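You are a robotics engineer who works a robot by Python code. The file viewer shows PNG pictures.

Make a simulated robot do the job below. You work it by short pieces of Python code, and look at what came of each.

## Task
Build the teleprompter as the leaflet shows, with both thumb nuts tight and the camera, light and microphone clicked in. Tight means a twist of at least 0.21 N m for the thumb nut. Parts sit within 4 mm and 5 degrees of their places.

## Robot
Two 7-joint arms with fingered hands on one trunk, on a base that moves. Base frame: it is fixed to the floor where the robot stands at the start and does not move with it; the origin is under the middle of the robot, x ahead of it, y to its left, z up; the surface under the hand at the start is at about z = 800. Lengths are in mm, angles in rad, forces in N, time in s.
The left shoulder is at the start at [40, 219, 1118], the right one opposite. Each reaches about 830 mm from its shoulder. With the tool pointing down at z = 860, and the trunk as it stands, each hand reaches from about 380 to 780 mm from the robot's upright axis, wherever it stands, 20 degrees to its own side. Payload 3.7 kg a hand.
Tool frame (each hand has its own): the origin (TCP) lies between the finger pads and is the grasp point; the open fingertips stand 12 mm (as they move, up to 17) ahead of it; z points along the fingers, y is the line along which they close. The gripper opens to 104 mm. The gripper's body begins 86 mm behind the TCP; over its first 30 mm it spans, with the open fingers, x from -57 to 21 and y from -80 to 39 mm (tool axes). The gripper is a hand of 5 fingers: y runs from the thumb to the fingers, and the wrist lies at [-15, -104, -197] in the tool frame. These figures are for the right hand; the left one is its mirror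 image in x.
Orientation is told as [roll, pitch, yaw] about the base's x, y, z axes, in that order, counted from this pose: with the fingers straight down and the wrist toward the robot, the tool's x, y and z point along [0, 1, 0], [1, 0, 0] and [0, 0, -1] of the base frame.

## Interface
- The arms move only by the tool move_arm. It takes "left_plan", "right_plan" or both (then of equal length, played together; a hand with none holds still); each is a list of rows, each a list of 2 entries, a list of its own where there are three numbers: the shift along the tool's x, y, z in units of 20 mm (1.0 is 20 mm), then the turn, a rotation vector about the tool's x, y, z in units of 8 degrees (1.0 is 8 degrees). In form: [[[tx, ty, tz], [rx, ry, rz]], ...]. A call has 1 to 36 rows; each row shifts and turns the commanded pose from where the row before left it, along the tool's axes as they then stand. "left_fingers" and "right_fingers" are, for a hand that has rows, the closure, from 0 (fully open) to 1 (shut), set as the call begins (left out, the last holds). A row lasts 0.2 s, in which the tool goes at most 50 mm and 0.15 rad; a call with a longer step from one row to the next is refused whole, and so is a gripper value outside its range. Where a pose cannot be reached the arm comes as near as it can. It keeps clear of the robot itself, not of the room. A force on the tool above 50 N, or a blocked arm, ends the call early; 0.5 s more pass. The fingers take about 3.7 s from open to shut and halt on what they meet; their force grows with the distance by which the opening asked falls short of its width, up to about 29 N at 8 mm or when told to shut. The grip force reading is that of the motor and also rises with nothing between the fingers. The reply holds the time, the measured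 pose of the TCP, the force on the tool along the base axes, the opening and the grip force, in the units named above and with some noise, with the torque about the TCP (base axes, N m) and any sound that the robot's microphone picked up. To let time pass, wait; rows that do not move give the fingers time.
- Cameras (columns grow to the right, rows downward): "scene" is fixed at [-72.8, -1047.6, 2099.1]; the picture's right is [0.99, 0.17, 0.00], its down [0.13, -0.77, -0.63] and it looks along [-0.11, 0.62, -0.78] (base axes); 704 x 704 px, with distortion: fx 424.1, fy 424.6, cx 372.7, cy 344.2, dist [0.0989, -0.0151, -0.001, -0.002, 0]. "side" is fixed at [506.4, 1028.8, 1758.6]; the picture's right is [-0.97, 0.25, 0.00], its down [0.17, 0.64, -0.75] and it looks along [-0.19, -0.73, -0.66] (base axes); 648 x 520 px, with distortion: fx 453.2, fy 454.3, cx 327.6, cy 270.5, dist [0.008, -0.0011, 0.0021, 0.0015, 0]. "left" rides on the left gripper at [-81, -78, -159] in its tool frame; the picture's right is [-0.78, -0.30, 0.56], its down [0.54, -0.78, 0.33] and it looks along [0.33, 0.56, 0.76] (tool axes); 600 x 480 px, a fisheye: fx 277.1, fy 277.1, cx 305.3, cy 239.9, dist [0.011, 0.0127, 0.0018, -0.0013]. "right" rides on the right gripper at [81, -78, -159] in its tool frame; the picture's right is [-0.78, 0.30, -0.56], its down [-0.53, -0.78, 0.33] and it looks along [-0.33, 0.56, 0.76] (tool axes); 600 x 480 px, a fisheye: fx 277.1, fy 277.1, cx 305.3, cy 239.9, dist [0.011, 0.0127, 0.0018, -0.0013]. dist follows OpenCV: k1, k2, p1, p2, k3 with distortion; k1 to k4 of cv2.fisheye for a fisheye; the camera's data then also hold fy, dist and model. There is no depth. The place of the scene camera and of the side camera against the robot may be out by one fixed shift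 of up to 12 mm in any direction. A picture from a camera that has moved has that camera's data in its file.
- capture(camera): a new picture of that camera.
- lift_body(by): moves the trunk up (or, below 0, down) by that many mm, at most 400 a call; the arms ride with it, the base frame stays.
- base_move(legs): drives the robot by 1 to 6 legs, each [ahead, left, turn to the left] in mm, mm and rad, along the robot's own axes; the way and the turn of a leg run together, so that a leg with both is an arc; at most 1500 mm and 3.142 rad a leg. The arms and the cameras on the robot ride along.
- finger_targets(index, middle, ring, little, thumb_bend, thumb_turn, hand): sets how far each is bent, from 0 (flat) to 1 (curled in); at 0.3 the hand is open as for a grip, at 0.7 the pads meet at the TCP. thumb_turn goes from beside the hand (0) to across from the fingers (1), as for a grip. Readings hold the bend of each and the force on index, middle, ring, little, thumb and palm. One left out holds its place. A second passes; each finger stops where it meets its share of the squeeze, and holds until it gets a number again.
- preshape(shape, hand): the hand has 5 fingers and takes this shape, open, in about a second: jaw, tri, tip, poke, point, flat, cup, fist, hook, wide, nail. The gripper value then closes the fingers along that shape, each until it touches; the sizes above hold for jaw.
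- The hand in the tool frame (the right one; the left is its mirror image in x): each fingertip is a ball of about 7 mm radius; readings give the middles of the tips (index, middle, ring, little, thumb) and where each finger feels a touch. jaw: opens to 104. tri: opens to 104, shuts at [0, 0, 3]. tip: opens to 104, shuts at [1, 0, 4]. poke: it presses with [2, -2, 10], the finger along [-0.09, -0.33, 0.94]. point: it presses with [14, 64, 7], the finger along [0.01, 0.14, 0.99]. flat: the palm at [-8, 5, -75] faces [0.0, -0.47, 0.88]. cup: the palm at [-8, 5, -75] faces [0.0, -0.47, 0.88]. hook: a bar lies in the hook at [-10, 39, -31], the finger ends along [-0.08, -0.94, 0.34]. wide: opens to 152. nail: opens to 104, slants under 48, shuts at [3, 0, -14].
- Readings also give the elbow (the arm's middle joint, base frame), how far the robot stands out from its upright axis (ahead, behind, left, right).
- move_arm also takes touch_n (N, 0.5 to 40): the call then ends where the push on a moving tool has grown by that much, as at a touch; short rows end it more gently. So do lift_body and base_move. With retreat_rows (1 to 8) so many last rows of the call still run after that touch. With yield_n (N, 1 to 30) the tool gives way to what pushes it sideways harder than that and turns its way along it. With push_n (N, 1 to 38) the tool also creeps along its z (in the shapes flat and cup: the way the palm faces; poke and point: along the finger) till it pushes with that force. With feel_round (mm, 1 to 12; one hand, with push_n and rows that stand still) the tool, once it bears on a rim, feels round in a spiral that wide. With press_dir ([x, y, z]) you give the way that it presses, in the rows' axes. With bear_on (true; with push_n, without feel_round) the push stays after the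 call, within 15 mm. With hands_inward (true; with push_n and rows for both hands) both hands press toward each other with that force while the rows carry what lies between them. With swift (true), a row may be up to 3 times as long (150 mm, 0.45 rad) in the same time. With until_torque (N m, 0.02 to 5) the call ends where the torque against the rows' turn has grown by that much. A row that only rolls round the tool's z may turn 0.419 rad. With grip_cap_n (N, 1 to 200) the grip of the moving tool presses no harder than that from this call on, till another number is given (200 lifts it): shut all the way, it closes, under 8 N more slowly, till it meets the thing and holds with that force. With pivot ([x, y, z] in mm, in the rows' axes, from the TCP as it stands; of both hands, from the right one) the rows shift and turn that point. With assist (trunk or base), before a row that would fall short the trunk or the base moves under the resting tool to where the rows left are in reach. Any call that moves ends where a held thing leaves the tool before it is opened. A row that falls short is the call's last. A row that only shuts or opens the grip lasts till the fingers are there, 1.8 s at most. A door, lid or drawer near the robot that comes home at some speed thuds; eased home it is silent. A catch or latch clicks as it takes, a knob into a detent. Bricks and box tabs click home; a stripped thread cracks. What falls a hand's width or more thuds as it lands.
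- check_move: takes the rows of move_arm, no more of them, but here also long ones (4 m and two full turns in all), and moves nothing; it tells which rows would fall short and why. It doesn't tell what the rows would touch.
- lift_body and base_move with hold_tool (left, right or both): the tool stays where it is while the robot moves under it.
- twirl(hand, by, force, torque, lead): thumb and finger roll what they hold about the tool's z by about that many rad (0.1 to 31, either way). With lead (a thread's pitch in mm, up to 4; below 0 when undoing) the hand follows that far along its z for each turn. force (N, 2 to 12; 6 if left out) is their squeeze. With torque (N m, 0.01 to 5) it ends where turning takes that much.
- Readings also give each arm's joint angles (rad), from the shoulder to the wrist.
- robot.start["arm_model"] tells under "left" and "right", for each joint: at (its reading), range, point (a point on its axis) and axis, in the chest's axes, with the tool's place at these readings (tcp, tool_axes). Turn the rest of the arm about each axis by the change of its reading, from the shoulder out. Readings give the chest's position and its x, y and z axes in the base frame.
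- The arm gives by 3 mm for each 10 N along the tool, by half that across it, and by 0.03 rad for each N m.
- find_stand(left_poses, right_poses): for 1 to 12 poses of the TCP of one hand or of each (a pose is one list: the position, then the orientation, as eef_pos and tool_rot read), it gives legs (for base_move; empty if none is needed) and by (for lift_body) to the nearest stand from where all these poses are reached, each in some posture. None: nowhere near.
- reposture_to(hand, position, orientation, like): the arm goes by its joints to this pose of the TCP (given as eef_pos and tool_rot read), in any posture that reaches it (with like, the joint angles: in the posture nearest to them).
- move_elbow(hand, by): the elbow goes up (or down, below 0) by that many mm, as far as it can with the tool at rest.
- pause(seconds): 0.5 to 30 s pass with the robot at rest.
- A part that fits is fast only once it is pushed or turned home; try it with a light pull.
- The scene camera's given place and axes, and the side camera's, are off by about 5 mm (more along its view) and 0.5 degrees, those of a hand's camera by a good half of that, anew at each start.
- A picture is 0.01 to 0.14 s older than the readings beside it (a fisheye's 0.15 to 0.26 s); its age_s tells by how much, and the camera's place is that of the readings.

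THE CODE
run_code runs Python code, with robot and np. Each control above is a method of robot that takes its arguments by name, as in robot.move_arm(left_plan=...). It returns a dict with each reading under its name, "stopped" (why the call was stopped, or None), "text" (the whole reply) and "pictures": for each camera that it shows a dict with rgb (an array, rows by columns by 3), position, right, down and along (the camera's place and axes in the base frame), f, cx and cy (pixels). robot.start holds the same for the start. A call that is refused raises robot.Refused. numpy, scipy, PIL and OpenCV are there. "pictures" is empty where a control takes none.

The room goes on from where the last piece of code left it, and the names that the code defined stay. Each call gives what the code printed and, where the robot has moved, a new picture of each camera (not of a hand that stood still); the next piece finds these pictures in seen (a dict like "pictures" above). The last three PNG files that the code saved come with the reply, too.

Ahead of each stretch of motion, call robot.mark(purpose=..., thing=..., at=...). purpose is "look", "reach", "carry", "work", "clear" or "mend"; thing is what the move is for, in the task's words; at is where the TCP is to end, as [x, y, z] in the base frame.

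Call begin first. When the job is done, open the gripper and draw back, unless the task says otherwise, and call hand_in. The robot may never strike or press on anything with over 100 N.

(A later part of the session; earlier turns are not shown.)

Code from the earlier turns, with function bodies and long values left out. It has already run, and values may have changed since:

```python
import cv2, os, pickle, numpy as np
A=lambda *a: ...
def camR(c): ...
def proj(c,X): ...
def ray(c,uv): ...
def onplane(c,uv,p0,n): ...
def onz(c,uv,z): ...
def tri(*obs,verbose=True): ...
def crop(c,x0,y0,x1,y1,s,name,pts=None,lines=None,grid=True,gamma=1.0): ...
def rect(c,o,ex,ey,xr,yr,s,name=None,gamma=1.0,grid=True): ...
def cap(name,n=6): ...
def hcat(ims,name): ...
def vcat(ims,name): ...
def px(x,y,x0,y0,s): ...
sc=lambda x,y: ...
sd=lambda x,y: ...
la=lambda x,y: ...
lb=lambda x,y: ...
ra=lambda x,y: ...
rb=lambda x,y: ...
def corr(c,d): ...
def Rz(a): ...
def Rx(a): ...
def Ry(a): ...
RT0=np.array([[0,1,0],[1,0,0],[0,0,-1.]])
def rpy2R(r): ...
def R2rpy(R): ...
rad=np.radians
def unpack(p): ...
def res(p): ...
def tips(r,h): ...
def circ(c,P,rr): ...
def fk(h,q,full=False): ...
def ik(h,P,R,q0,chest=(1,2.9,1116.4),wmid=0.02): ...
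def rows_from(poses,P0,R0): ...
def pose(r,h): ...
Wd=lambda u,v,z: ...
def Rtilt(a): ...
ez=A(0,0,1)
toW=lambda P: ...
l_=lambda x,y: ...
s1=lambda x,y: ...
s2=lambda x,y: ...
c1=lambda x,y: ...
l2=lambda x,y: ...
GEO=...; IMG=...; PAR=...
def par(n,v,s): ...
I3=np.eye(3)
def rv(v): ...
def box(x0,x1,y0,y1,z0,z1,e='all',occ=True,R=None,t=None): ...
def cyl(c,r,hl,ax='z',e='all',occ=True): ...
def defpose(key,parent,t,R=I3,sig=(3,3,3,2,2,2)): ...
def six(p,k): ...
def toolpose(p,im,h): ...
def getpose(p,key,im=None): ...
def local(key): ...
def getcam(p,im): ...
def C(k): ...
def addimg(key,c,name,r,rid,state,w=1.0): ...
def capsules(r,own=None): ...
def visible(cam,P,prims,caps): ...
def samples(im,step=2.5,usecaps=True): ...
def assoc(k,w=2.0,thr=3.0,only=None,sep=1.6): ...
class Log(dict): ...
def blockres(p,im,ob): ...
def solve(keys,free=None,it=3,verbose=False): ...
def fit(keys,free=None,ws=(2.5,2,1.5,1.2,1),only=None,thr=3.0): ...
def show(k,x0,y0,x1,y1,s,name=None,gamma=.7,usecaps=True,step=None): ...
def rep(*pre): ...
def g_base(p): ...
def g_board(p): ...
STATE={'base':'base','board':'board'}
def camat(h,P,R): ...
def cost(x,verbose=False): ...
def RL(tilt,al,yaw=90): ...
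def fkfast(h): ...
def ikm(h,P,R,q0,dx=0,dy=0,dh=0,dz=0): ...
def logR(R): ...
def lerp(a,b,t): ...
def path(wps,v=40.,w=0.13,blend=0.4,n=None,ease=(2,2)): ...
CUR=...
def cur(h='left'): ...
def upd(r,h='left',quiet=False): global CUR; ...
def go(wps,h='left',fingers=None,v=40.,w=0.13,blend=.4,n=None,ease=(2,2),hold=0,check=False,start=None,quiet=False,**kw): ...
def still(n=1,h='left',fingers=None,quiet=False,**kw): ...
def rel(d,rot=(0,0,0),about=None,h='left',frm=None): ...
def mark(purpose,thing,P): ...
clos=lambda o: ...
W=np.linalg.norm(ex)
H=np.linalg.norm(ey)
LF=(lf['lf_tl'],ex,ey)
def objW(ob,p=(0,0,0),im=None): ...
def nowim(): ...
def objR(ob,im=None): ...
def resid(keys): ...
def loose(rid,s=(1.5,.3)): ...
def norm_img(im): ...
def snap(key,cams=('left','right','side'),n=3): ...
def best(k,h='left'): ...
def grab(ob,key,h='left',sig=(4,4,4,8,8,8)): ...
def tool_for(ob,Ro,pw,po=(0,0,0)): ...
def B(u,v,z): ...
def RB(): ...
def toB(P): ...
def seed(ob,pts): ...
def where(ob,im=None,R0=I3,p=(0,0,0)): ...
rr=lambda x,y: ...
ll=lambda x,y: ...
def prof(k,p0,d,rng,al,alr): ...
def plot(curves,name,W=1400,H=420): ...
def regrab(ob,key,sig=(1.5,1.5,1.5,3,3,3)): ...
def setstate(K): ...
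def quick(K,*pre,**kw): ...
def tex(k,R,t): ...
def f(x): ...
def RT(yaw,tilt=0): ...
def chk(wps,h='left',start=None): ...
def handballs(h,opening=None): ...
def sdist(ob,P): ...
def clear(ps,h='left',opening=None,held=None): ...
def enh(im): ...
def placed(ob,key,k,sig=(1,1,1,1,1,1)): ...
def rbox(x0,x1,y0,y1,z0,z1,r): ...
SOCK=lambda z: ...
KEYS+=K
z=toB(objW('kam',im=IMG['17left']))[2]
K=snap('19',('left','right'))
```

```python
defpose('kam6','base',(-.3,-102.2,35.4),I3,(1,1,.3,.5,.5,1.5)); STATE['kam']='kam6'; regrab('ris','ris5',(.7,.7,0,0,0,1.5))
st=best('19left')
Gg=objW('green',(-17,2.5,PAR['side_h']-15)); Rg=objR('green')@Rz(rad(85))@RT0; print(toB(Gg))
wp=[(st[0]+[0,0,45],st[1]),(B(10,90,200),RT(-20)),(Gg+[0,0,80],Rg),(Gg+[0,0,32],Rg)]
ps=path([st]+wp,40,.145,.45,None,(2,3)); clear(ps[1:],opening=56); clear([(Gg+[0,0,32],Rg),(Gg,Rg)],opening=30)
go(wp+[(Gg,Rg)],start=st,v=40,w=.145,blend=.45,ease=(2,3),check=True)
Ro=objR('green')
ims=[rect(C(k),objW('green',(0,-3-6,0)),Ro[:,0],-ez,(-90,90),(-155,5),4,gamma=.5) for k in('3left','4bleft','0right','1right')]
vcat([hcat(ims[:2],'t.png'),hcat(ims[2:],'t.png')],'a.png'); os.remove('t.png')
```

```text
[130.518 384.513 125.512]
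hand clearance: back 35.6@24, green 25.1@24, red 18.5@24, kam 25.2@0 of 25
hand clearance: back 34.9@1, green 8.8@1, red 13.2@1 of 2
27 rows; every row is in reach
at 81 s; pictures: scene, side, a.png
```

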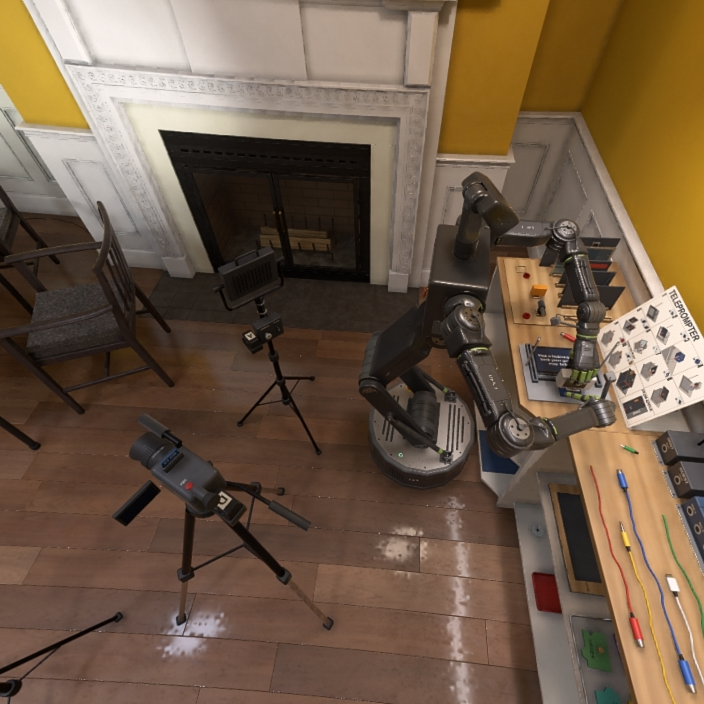

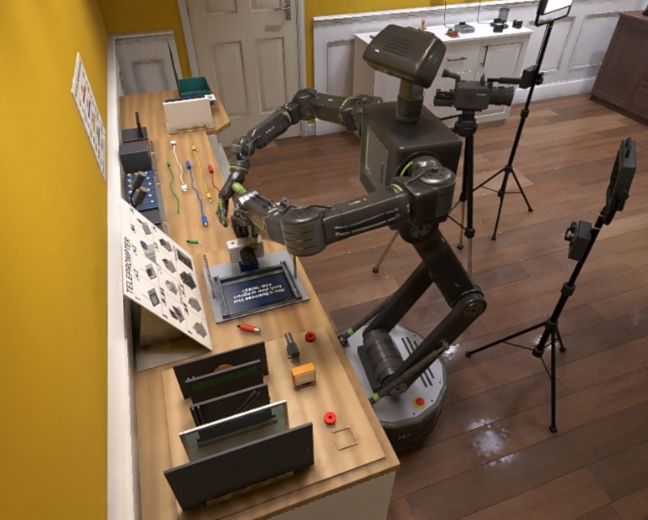

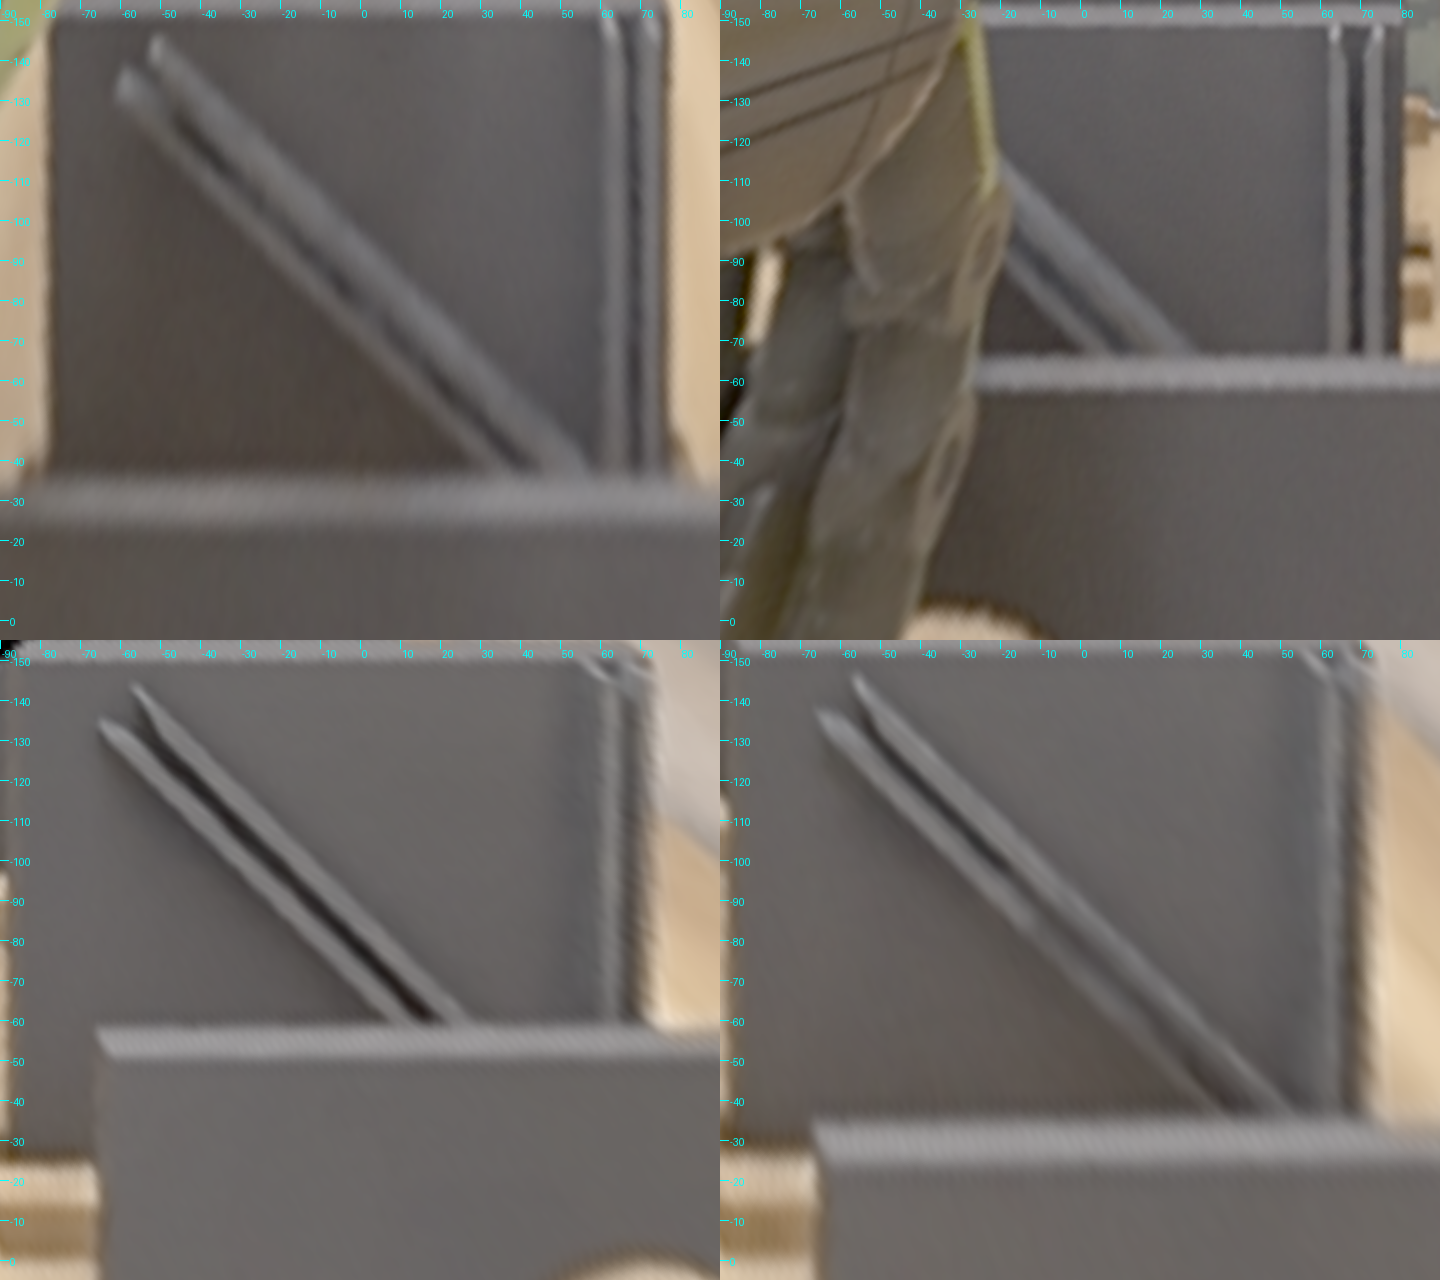

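```python
mark('clear','camera',wp[0][0])
go([rel((0,0,-3))],v=2,ease=(0,0),quiet=True)
still(1,fingers=clos(54))
mark('reach','green side panel',Gg)
go(wp,v=40,w=.145,blend=.45,ease=(2,3),hold=3)
K=snap('20'); quick(K,'kam6','ris5','green0'); where('kam'); where('ris',None,Rz(np.pi)); KEYS+=K
Gg=objW('green',(-17,2.5,PAR['side_h']-15)); print(toB(Gg),toB(best('20left')[0]))
hcat([show('20left',150,30,480,400,2.5),show('20right',140,170,300,340,5)],'a.png')
```

```text
left t 82.8 W [ -25.6 -107.1  907.2] rot [0.035, 0.011, -1.497] F [0.  1.2 0.5] T [0.01 0.03 0.02] open 56.8 grip 0.0 ff [0.0, 0.0, 0.1, 0.0, 1.0, 0.0] 
   q [1.522, 0.223, -1.841, 1.522, 1.667, -0.656, -0.279] chest [2.2, -1.9, 1210.1] stop None
    ['left_mean force: [-0.34, 0.12, 0.47]', 'left_touch: [-, -, -, -, [5.5, -41.5, 11.3]]', 'right_mean force: [0.08, 0.18, 0.36]', "left joints allow a turn about the tool's z of: [1.571, -0.175]"]
left t 88.9 W [133.6 386.8 965.7] rot [0.003, 0.006, 1.572] F [0.1 0.4 0.1] T [-0.05  0.01 -0.01] open 54.3 grip 0.1 ff [0.0, 0.1, 0.0, 0.0, 0.0, 0.0] 
   q [1.719, 0.757, -1.972, 1.314, 1.21, -1.648, 2.136] chest [3.6, 0.7, 1209.4] stop None
    ['left_mean force: [0.11, -0.17, -0.12]', 'right_mean force: [0.4, 0.0, -0.16]', "left joints allow a turn about the tool's z of: [3.142, -1.047]"]
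fit (2803, 0.15927284959993246, 0.04391555463337993)
20left board 263 0.16, back 279 0.17, green 134 0.15, red 108 0.11, glass 117 0.14, lid 177 0.15, nut1 33 0.11, li 60 0.17, mic 40 0.39
20right base 845 0.18, board 136 0.36, back 66 0.11, green 5 0.06, red 1 0.45, glass 50 0.29, lid 69 0.09, ris 99 0.13, nut1 32 0.17, nut2 6 0.09, li 26 0.15, mic 38 0.26, kam 181 0.16
20side base 57 0.68, board 190 0.11, back 45 0.09, green 38 0.10, red 77 0.09, glass 112 0.09, lid 168 0.07, nut1 34 0.11, nut2 32 0.12, li 31 0.12, mic 20 0.27
kam6.x -0.41(0.21), kam6.y -0.07(0.26), kam6.z 0.13(0.23), kam6.rx 0.25(0.28), kam6.ry 0.06(0.23), kam6.rz -0.68(0.17)
ris5.x 0.16(0.17), ris5.y 0.26(0.14), ris5.rz -1.00(0.39)
green0.x -1.18(0.12), green0.y -0.83(0.98), green0.rx 0.32(0.38), green0.rz -0.06(0.21)
n20l.x -0.91(0.09), n20l.y -0.77(0.07), n20l.z 0.18(0.08), n20l.rx -0.01(0.03), n20l.ry 0.00(0.03), n20l.rz -0.01(0.02)
n20r.x 0.32(0.11), n20r.y 0.51(0.09), n20r.z -0.47(0.15), n20r.rx 0.00(0.02), n20r.ry 0.04(0.03), n20r.rz -0.04(0.01)
kam at B [  -0.71 -102.27   35.53] rot [ 0.25  0.06 -0.68]
ris at B [  -0.43 -102.38    0.  ] rot [ 0.    0.   -1.17]
[130.447 384.659 125.532] [130.901 386.927 155.163]
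at 89 s; pictures: scene, left, side, a.png
```

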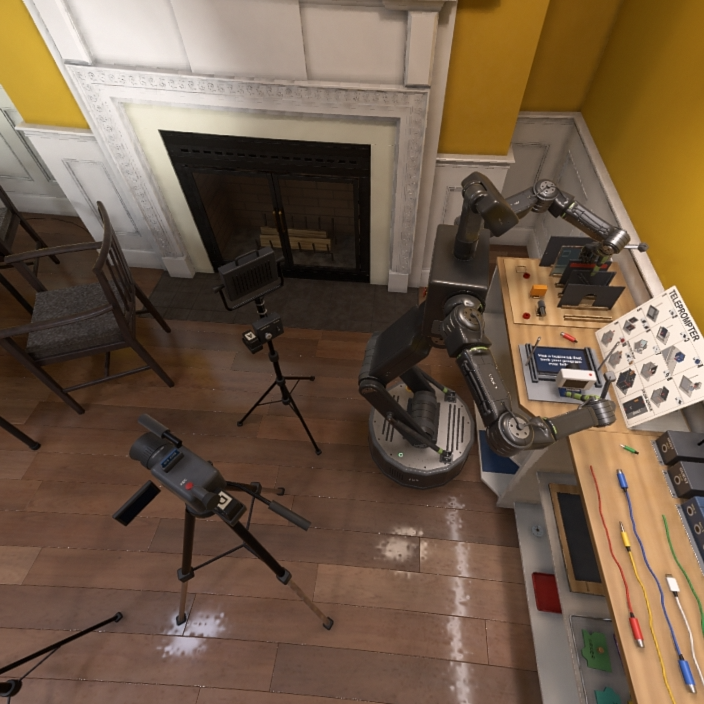

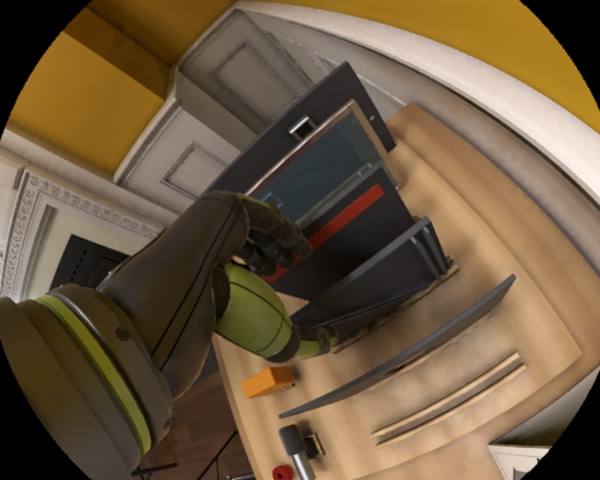

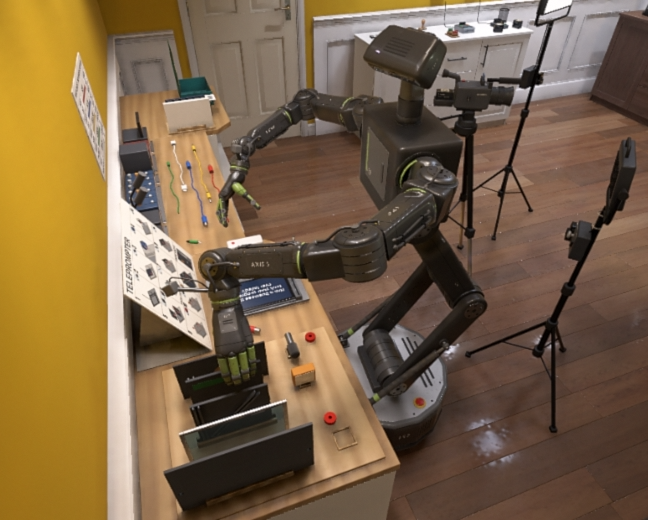

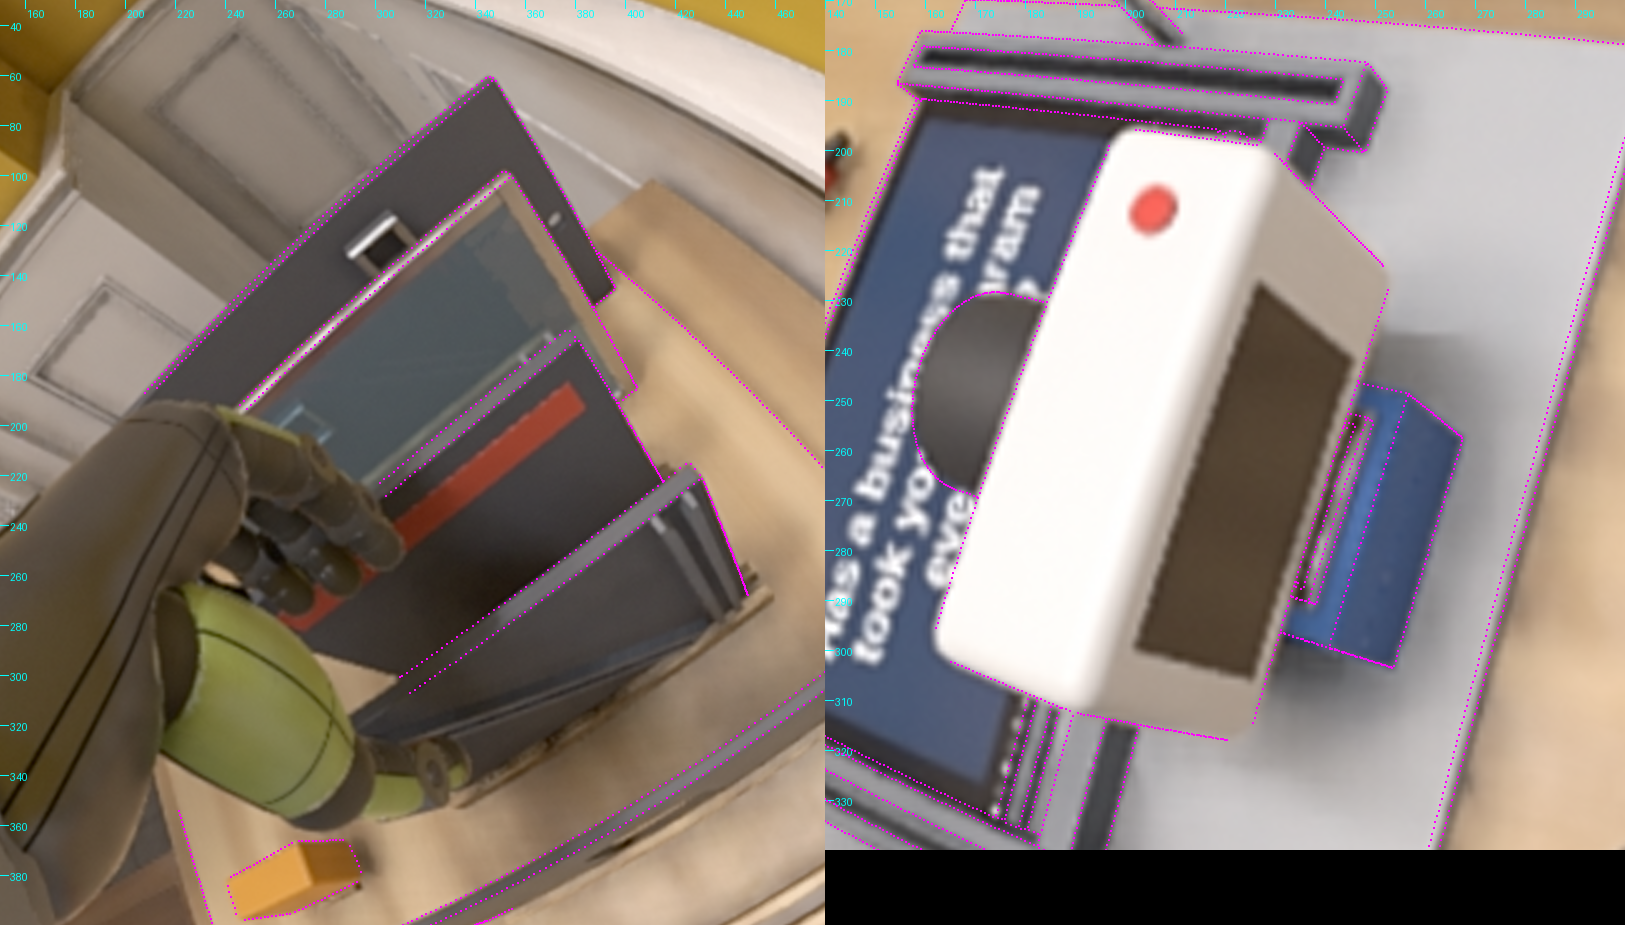

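```python
go([(Gg,Rg)],start=best('20left'),v=9,fingers=clos(24))
still(1,fingers=1.0); print(CUR['left_fingertips'])
assert CUR['left_grip_force']>20 and CUR['left_finger forces'][4]>15
grab('green','green1')
Rside=RB()@Rz(-np.pi/2); SU=(PAR['B_si']+PAR['B_so'])/2+.1; SV=(PAR['B_s0']+PAR['B_s1'])/2; print(SU,SV,(PAR['B_r0']+PAR['B_r1'])/2)
st=cur(); p0=objW('green')
tg=tool_for('green',Rside,B(SU-2,SV,26))
wp=[(st[0]+[0,0,165],st[1]),tool_for('green',RB()@Rz(-rad(55)),B(90,190,150)),tool_for('green',Rside,B(98,50,75)),tg]
ps=path([st]+wp,35,.14,[.2,.45,.45],None,(3,3)); clear(ps[1:],held='green')
go(wp,v=35,w=.14,blend=[.2,.45,.45],ease=(3,3),check=True);
```

```text
left t 90.5 W [132.  384.3 938.2] rot [0.004, 0.008, 1.584] F [-0.2 -0.4  0.6] T [ 0.03  0.02 -0.01] open 22.1 grip 0.1 ff [0.0, 0.1, 0.0, 0.0, 0.0, 0.0] 
   q [1.656, 0.74, -1.97, 1.292, 1.19, -1.611, 2.171] chest [3.6, 0.6, 1209.4] stop None
    ["left joints allow a turn about the tool's z of: [1.745, -0.873]"]
left t 92.1 W [132.  384.1 938.3] rot [0.004, 0.007, 1.578] F [ 0.   0.  -0.3] T [-0.02 -0.02 -0.19] open 0.0 grip 28.9 ff [14.3, 6.7, 6.3, 1.2, 28.7, 0.0] 
   q [1.658, 0.742, -1.97, 1.295, 1.189, -1.611, 2.168] chest [3.6, 0.6, 1209.4] stop None
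    ['left_mean force: [0.24, -0.1, 0.17]', 'left_touch: [[-5.2, 1.5, 4.5], [8.4, 1.1, 3.7], [28.1, -1.2, 1.1], [41.8, -2.4, -11.3], [0.3, -3.9, 3.4]]', 'right_mean force: [0.13, 0.27, 0.02]', "left joints allow a turn about the tool's z of: [1.745, -0.873]"]
[[-4.8, 5.7, 5.2], [10.2, 5.4, 3.1], [27.2, 3.7, 0.8], [42.9, 3.1, -11.4], [0.8, -9.6, 3.1]]
108.81438701915347 9.367732951349232 8.930332077494313
hand clearance: base 8.1@19, back 54.2@0, red 38.3@0 of 20
green clearance: base 11.6@19, board 13.4@0, back 31.4@8, red 57.1@3, kam 53.2@19, tabin 20.1@19 of 20
21 rows; every row is in reach
at 92 s; pictures: scene, left, side
```

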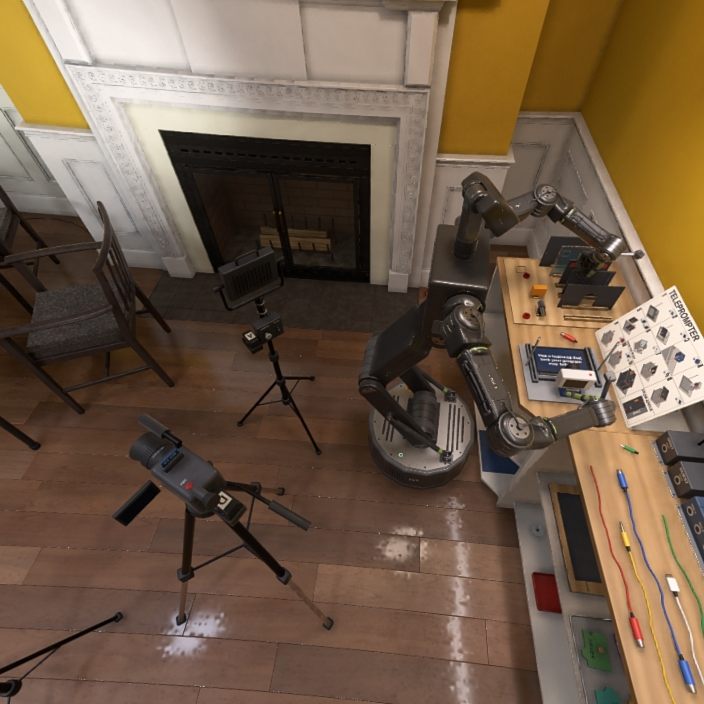

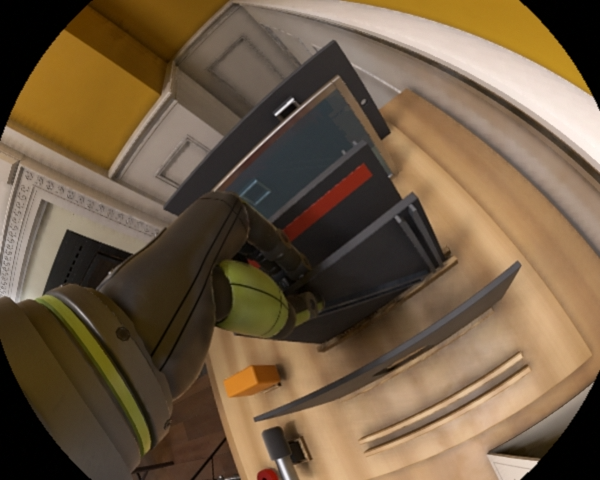

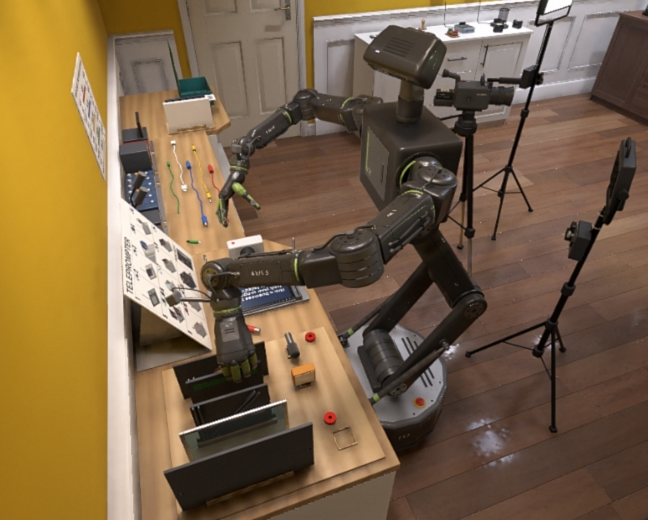

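```python
for n_,v_,s_ in[('h',6,1),('vx',69.3,1),('vg',2.7,.5),('w',4,.5),('dc',53,1.5),('dg',3.2,.5),('da',45,.3)]: par('rib_'+n_,v_,s_)
def g_side(sg):
    def g(p):
        t=p['side_t']/2; L=[box(-p['side_w']/2,p['side_w']/2,-t,t,0,p['side_h'])]; y0,y1=sg*t,sg*(t+p['rib_h']); e='%s' 
        Rd=Ry(-rad(p['rib_da'])); c='+-'[sg<0]; e='-%s. +%s.'%(c,c)
        for s in(-1,1):
            L.append(box(p['rib_vx']+s*p['rib_vg'],p['rib_vx']+s*(p['rib_vg']+p['rib_w']),y0,y1,20,135,e=e))
            L.append(box(s*p['rib_dg'],s*(p['rib_dg']+p['rib_w']),y0,y1,-65,72,e=e,R=Rd,t=A(0,0,p['rib_dc']*2**.5)))
        return L
    return g
GEO['green']=g_side(-1); GEO['red']=g_side(1); SV=9.1
mark('carry','green side panel',tg[0]-[0,0,26])
go(wp,v=35,w=.14,blend=[.2,.45,.45],ease=(3,3),hold=3)
K=snap('21'); quick(K,'green1',ws=(8,6,5,4,3,2,1.5,1,1)); where('green','21left',Rz(-np.pi/2))
hcat([show('21left',220,180,480,400,3),show('21right',80,60,280,240,4)],'a.png')
```

```text
left t 96.9 W [111.6  23.3 965. ] rot [0.011, 0.007, 0.016] F [ 0.5  0.7 -1.4] T [ 0.04 -0.02 -0.02] open 0.0 grip 29.3 ff [18.0, 5.5, 4.0, 0.0, 27.4, 0.1] 
   q [1.688, 0.353, -1.88, 1.578, 1.018, -1.15, 1.44] chest [4.4, -2.1, 1209.2] stop None
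    ['left_mean force: [-0.27, -0.16, -1.31]', 'left_touch: [[-6.0, 4.3, 5.1], [8.8, 0.5, 2.8], [26.9, -3.1, -0.3], -, [-0.3, -2.8, 3.1]]', 'right_mean force: [0.17, 0.4, -0.25]', "left joints allow a turn about the tool's z of: [2.094, -1.745]"]
fit (2744, 0.28268736450129006, 0.3179751541168013)
21left base 544 0.33, board 42 0.32, back 64 0.08, green 289 0.43, glass 21 0.25, lid 17 0.12, ris 21 0.34, li 3 0.23, mic 14 0.30, kam 224 0.53
21right base 653 0.21, board 122 0.35, back 44 0.16, green 148 0.54, glass 45 0.27, lid 65 0.11, ris 101 0.17, nut1 39 0.14, nut2 7 0.18, li 26 0.07, mic 37 0.26, kam 181 0.18
21side base 296 0.22, board 188 0.10, back 45 0.07, green 37 0.46, red 109 0.14, glass 108 0.10, lid 169 0.08, ris 6 0.27, nut1 34 0.12, nut2 32 0.13, li 31 0.12, mic 20 0.22, kam 61 0.19
green1.x 3.48(0.20), green1.y -5.39(0.19), green1.z -4.24(0.28), green1.rx 0.91(0.13), green1.ry 2.46(0.11), green1.rz -3.77(0.11)
n21l.x 0.46(0.09), n21l.y 0.46(0.07), n21l.z -0.10(0.13), n21l.rx -0.05(0.02), n21l.ry -0.00(0.03), n21l.rz -0.00(0.01)
n21r.x 0.79(0.08), n21r.y -0.11(0.09), n21r.z -0.50(0.15), n21r.rx -0.01(0.02), n21r.ry 0.05(0.03), n21r.rz 0.07(0.01)
green at B [104.77  12.47  26.37] rot [2.87 0.23 4.26]
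at 97 s; pictures: scene, left, side, a.png
```

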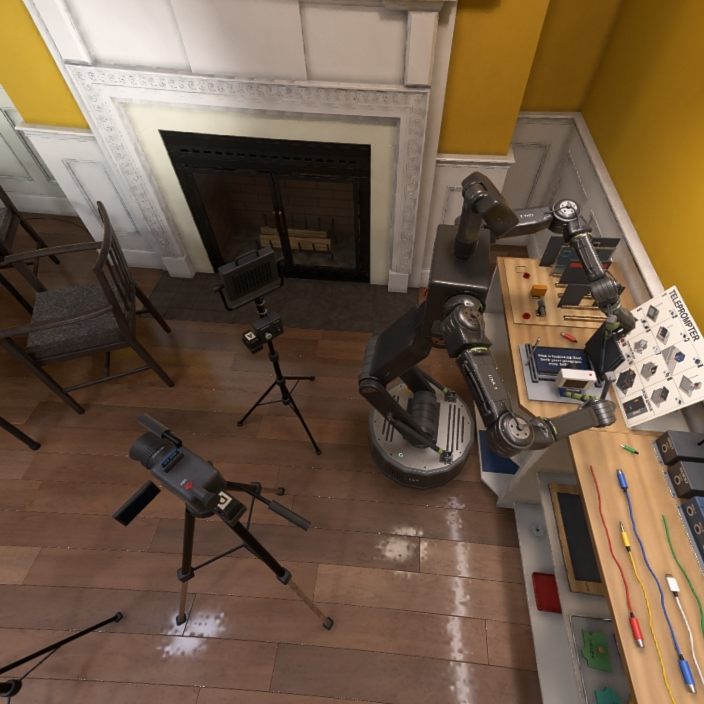

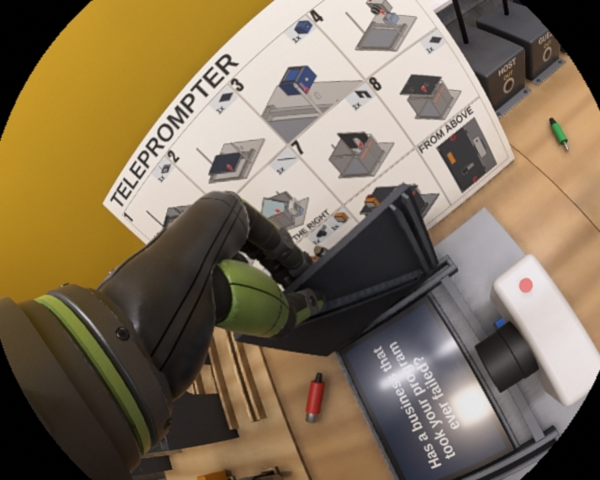

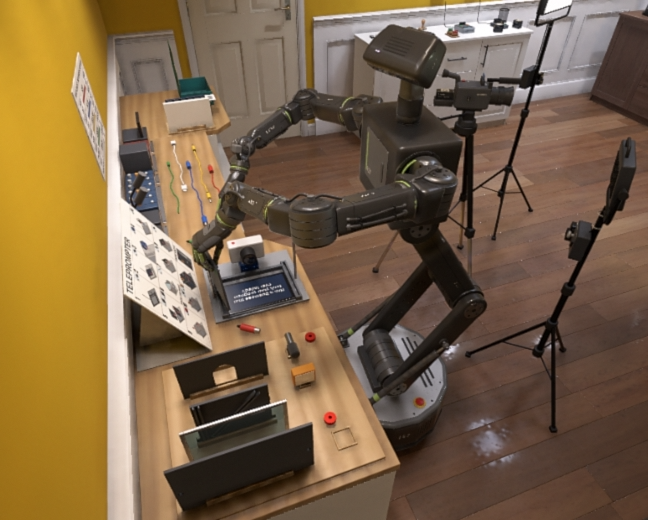

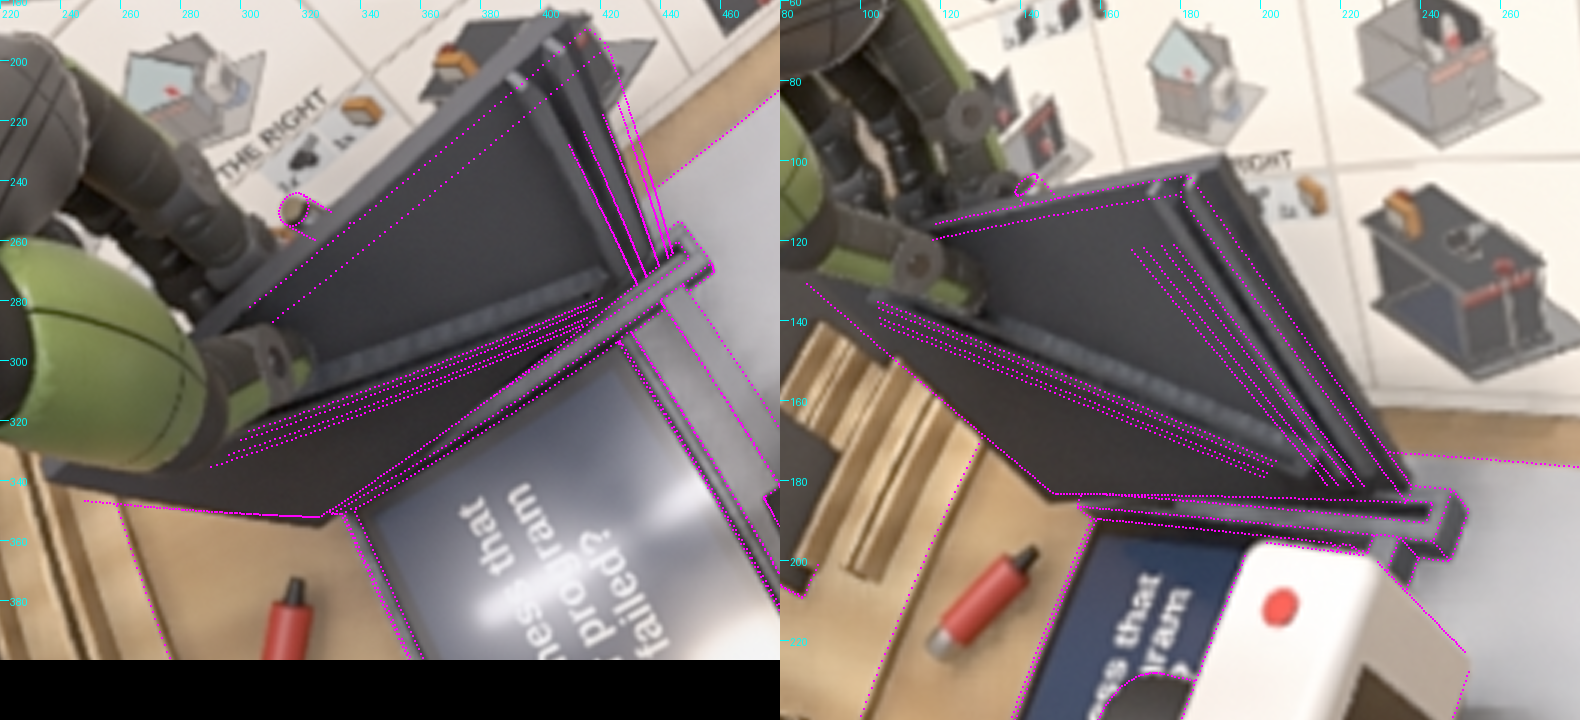

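```python
w,h,t=PAR['side_w']/2,PAR['side_h'],PAR['side_t']/2
ll=lambda x,y:px(x,y,220,180,3); rr=lambda x,y:px(x-780,y,80,60,4)
seed('green',[('21left',(w,t,h),ll(577,11)),('21left',(-w,-t,0),ll(326,527)),('21left',(-w,-t,h),ll(45,481)),('21right',(w,t,h),rr(1224,153)),('21right',(w,-t,h),rr(1217,172)),('21right',(-w,-t,0),rr(1053,502)),('21right',(w,-t,0),rr(1410,487))])
quick(K,'green1',ws=(3,2,1.5,1,1)); where('green','21left',Rz(-np.pi/2))
hcat([show('21left',220,180,480,400,3),show('21right',80,60,280,240,4)],'a.png')
rect(C('21left'),*LF,(0,W),(0,H),3.6,'b.png',grid=False)
```

```text
seed (14, 1.0408395275861797, 9.362464159014083e-06)
fit (3074, 0.27501279253334787, 0.17638201538301923)
21left base 545 0.33, board 43 0.37, back 64 0.08, green 389 0.33, glass 21 0.24, lid 17 0.13, ris 21 0.30, li 3 0.23, mic 14 0.28, kam 224 0.56
21right base 638 0.20, board 122 0.33, back 43 0.15, green 389 0.30, glass 45 0.27, lid 65 0.11, ris 101 0.18, nut1 39 0.15, nut2 6 0.16, li 26 0.09, mic 37 0.27, kam 181 0.18
21side base 295 0.22, board 188 0.10, back 45 0.07, green 41 0.69, red 109 0.14, glass 108 0.10, lid 169 0.08, ris 6 0.27, nut1 34 0.12, nut2 32 0.13, li 31 0.12, mic 20 0.22, kam 61 0.19
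green1.x 4.23(0.21), green1.y -5.29(0.20), green1.z -2.94(0.24), green1.rx 3.42(0.14), green1.ry 3.64(0.12), green1.rz -7.25(0.09)
n21l.x 0.50(0.09), n21l.y 0.47(0.06), n21l.z -0.21(0.13), n21l.rx -0.05(0.02), n21l.ry 0.01(0.03), n21l.rz 0.00(0.01)
n21r.x 0.77(0.08), n21r.y -0.12(0.09), n21r.z -0.48(0.15), n21r.rx -0.01(0.02), n21r.ry 0.05(0.03), n21r.rz 0.07(0.01)
green at B [104.93  13.23  24.97] rot [4.3  2.62 7.75]
at 97 s; pictures: a.png, b.png
```

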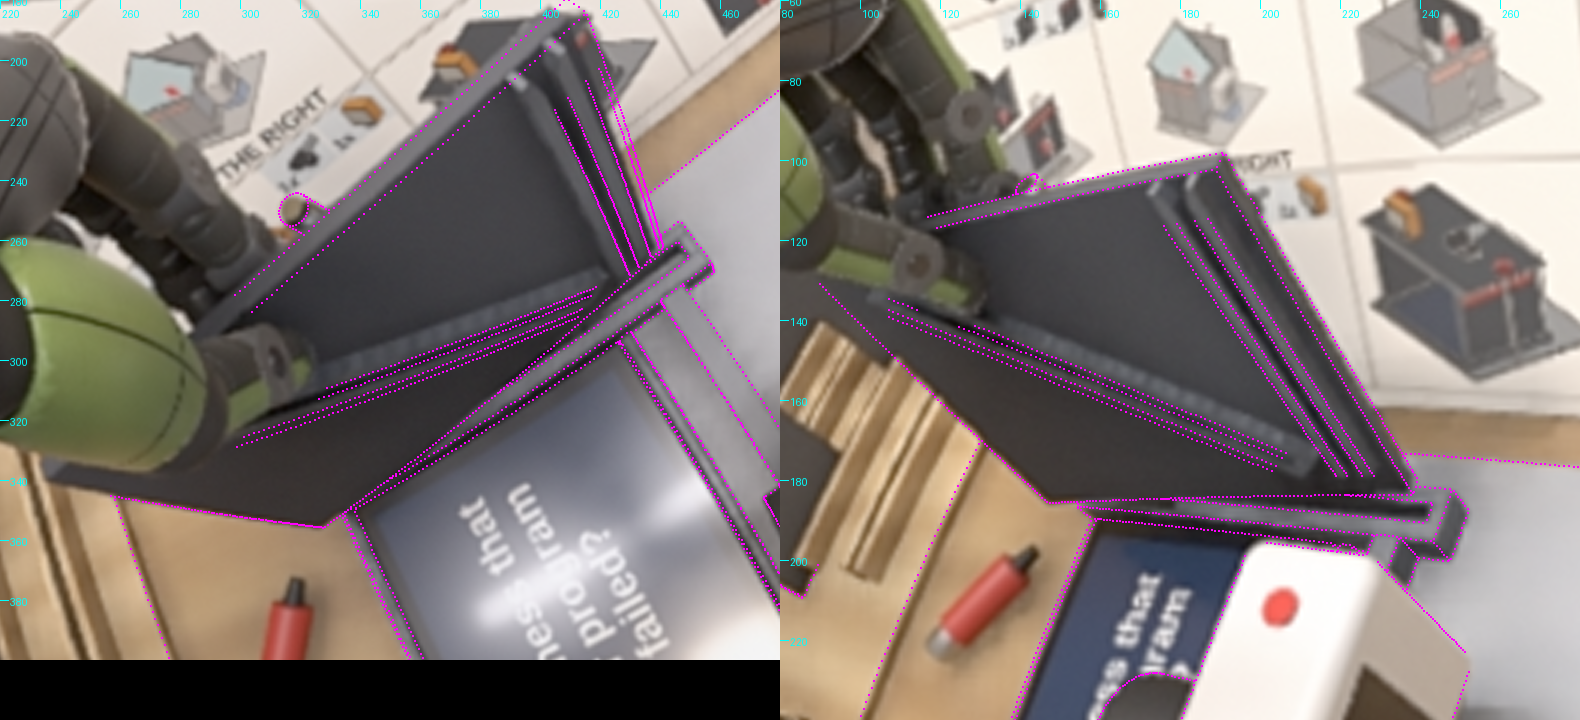

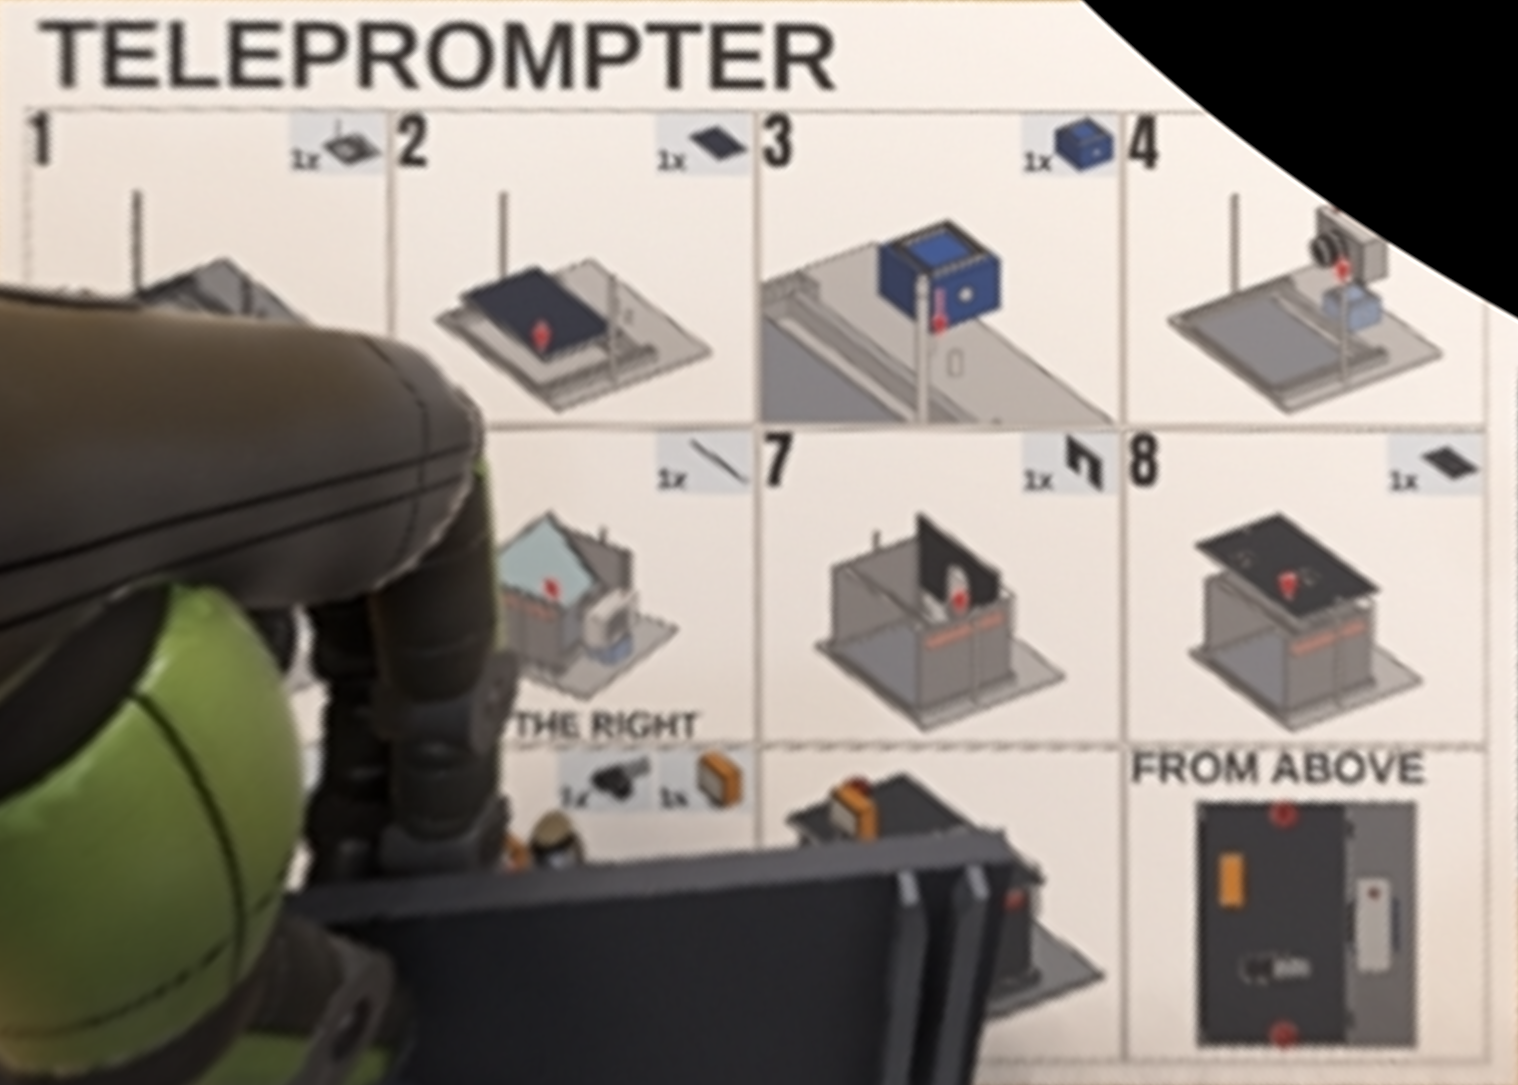

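```python
RIBFIT=False
def g_side(sg):
    def g(p):
        t=p['side_t']/2; L=[box(-p['side_w']/2,p['side_w']/2,-t,t,0,p['side_h'])]; y0,y1=sg*t,sg*(t+p['rib_h'])
        Rd=Ry(-rad(p['rib_da'])); e='all' if RIBFIT else 'show'
        for s in(-1,1):
            L.append(box(p['rib_vx']+s*p['rib_vg'],p['rib_vx']+s*(p['rib_vg']+p['rib_w']),y0,y1,18,136,e=e))
            L.append(box(s*p['rib_dg'],s*(p['rib_dg']+p['rib_w']),y0,y1,-72,72,e=e,R=Rd,t=A(0,0,p['rib_dc']*2**.5)))
        return L
    return g
GEO['green']=g_side(-1); GEO['red']=g_side(1)
seed('green',[('21left',(w,t,h),ll(577,11)),('21left',(-w,-t,0),ll(326,527)),('21left',(-w,-t,h),ll(45,481)),('21right',(w,t,h),rr(1224,153)),('21right',(w,-t,h),rr(1217,172)),('21right',(-w,-t,0),rr(1053,502)),('21right',(w,-t,0),rr(1410,487))])
quick(K,'green1',ws=(2,1.5,1,1)); where('green','21left',Rz(-np.pi/2))
KEYS+=K; fit(KEYS,ws=(2,1.2,1)); resid(K); rep('cam_l','cam_r','side','kam6','n21'); where('green','21left',Rz(-np.pi/2))
hcat([show('21left',360,170,470,310,6),show('21right',140,85,260,205,7)],'a.png')
show('21left',200,170,600,480,3.5,'b.png')
```

```text
seed (14, 1.0587177279213646, 4.6363071207528245e-07)
fit (2574, 0.2545828109364334, 0.12963200408220443)
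21left base 549 0.33, board 43 0.36, back 64 0.07, green 87 0.24, glass 21 0.24, lid 17 0.14, ris 22 0.33, li 3 0.22, mic 14 0.31, kam 224 0.57
21right base 646 0.21, board 122 0.34, back 44 0.15, green 177 0.21, glass 45 0.27, lid 65 0.10, ris 101 0.18, nut1 39 0.13, nut2 7 0.17, li 26 0.08, mic 37 0.27, kam 181 0.19
21side base 295 0.22, board 188 0.10, back 45 0.07, green 40 0.58, red 74 0.11, glass 108 0.10, lid 169 0.08, ris 6 0.27, nut1 34 0.12, nut2 32 0.13, li 31 0.12, mic 20 0.22, kam 61 0.19
green1.x 4.82(0.36), green1.y -4.96(0.22), green1.z -3.14(0.24), green1.rx 3.23(0.14), green1.ry 3.91(0.16), green1.rz -7.26(0.10)
n21l.x 0.45(0.09), n21l.y 0.47(0.07), n21l.z -0.18(0.13), n21l.rx -0.05(0.02), n21l.ry -0.00(0.03), n21l.rz -0.00(0.01)
n21r.x 0.76(0.08), n21r.y -0.10(0.09), n21r.z -0.52(0.15), n21r.rx -0.01(0.02), n21r.ry 0.04(0.03), n21r.rz 0.07(0.01)
green at B [105.28  13.78  25.21] rot [4.55 2.41 7.76]
fit (50080, 0.15627746967690143, 0.9890139498534871)
21left base 553 0.23, board 43 0.33, back 64 0.07, green 226 0.15, glass 21 0.14, lid 16 0.14, ris 21 0.38, li 2 0.13, mic 12 0.28, kam 236 0.19
21right base 558 0.17, board 122 0.33, back 44 0.15, green 176 0.09, glass 45 0.20, lid 65 0.11, ris 102 0.15, nut1 39 0.16, nut2 6 0.13, li 28 0.09, mic 37 0.27, kam 181 0.18
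21side base 266 0.18, board 187 0.11, back 46 0.07, green 52 0.10, red 74 0.11, glass 108 0.17, lid 167 0.08, ris 5 0.26, nut1 33 0.12, nut2 32 0.12, li 31 0.10, mic 20 0.19, kam 62 0.24
cam_left.x 1.68(0.21), cam_left.y 0.02(0.19), cam_left.z -1.94(0.30), cam_left.rx 0.10(0.04), cam_left.ry 0.14(0.04), cam_left.rz -0.21(0.03)
cam_right.x -0.18(0.40), cam_right.y 0.77(0.35), cam_right.z 11.83(0.45), cam_right.rx -0.19(0.05), cam_right.ry 0.27(0.05), cam_right.rz -0.33(0.03)
side_w 161.42(0.14), side_h 144.55(0.14), side_t 6.08(0.07)
kam6.x -0.33(0.13), kam6.y 0.08(0.15), kam6.z -0.25(0.15), kam6.rx -0.15(0.15), kam6.ry -0.13(0.15), kam6.rz -0.97(0.07)
n21l.x 0.50(0.26), n21l.y 0.50(0.26), n21l.z -0.28(0.22), n21l.rx -0.05(0.03), n21l.ry 0.01(0.04), n21l.rz 0.00(0.02), n21r.x 0.66(0.23), n21r.y -0.18(0.23), n21r.z -0.33(0.25), n21r.rx -0.01(0.02), n21r.ry 0.04(0.03), n21r.rz 0.07(0.02)
green at B [106.33  16.26  22.18] rot [4.07 3.18 8.16]
at 97 s; pictures: a.png, b.png
```

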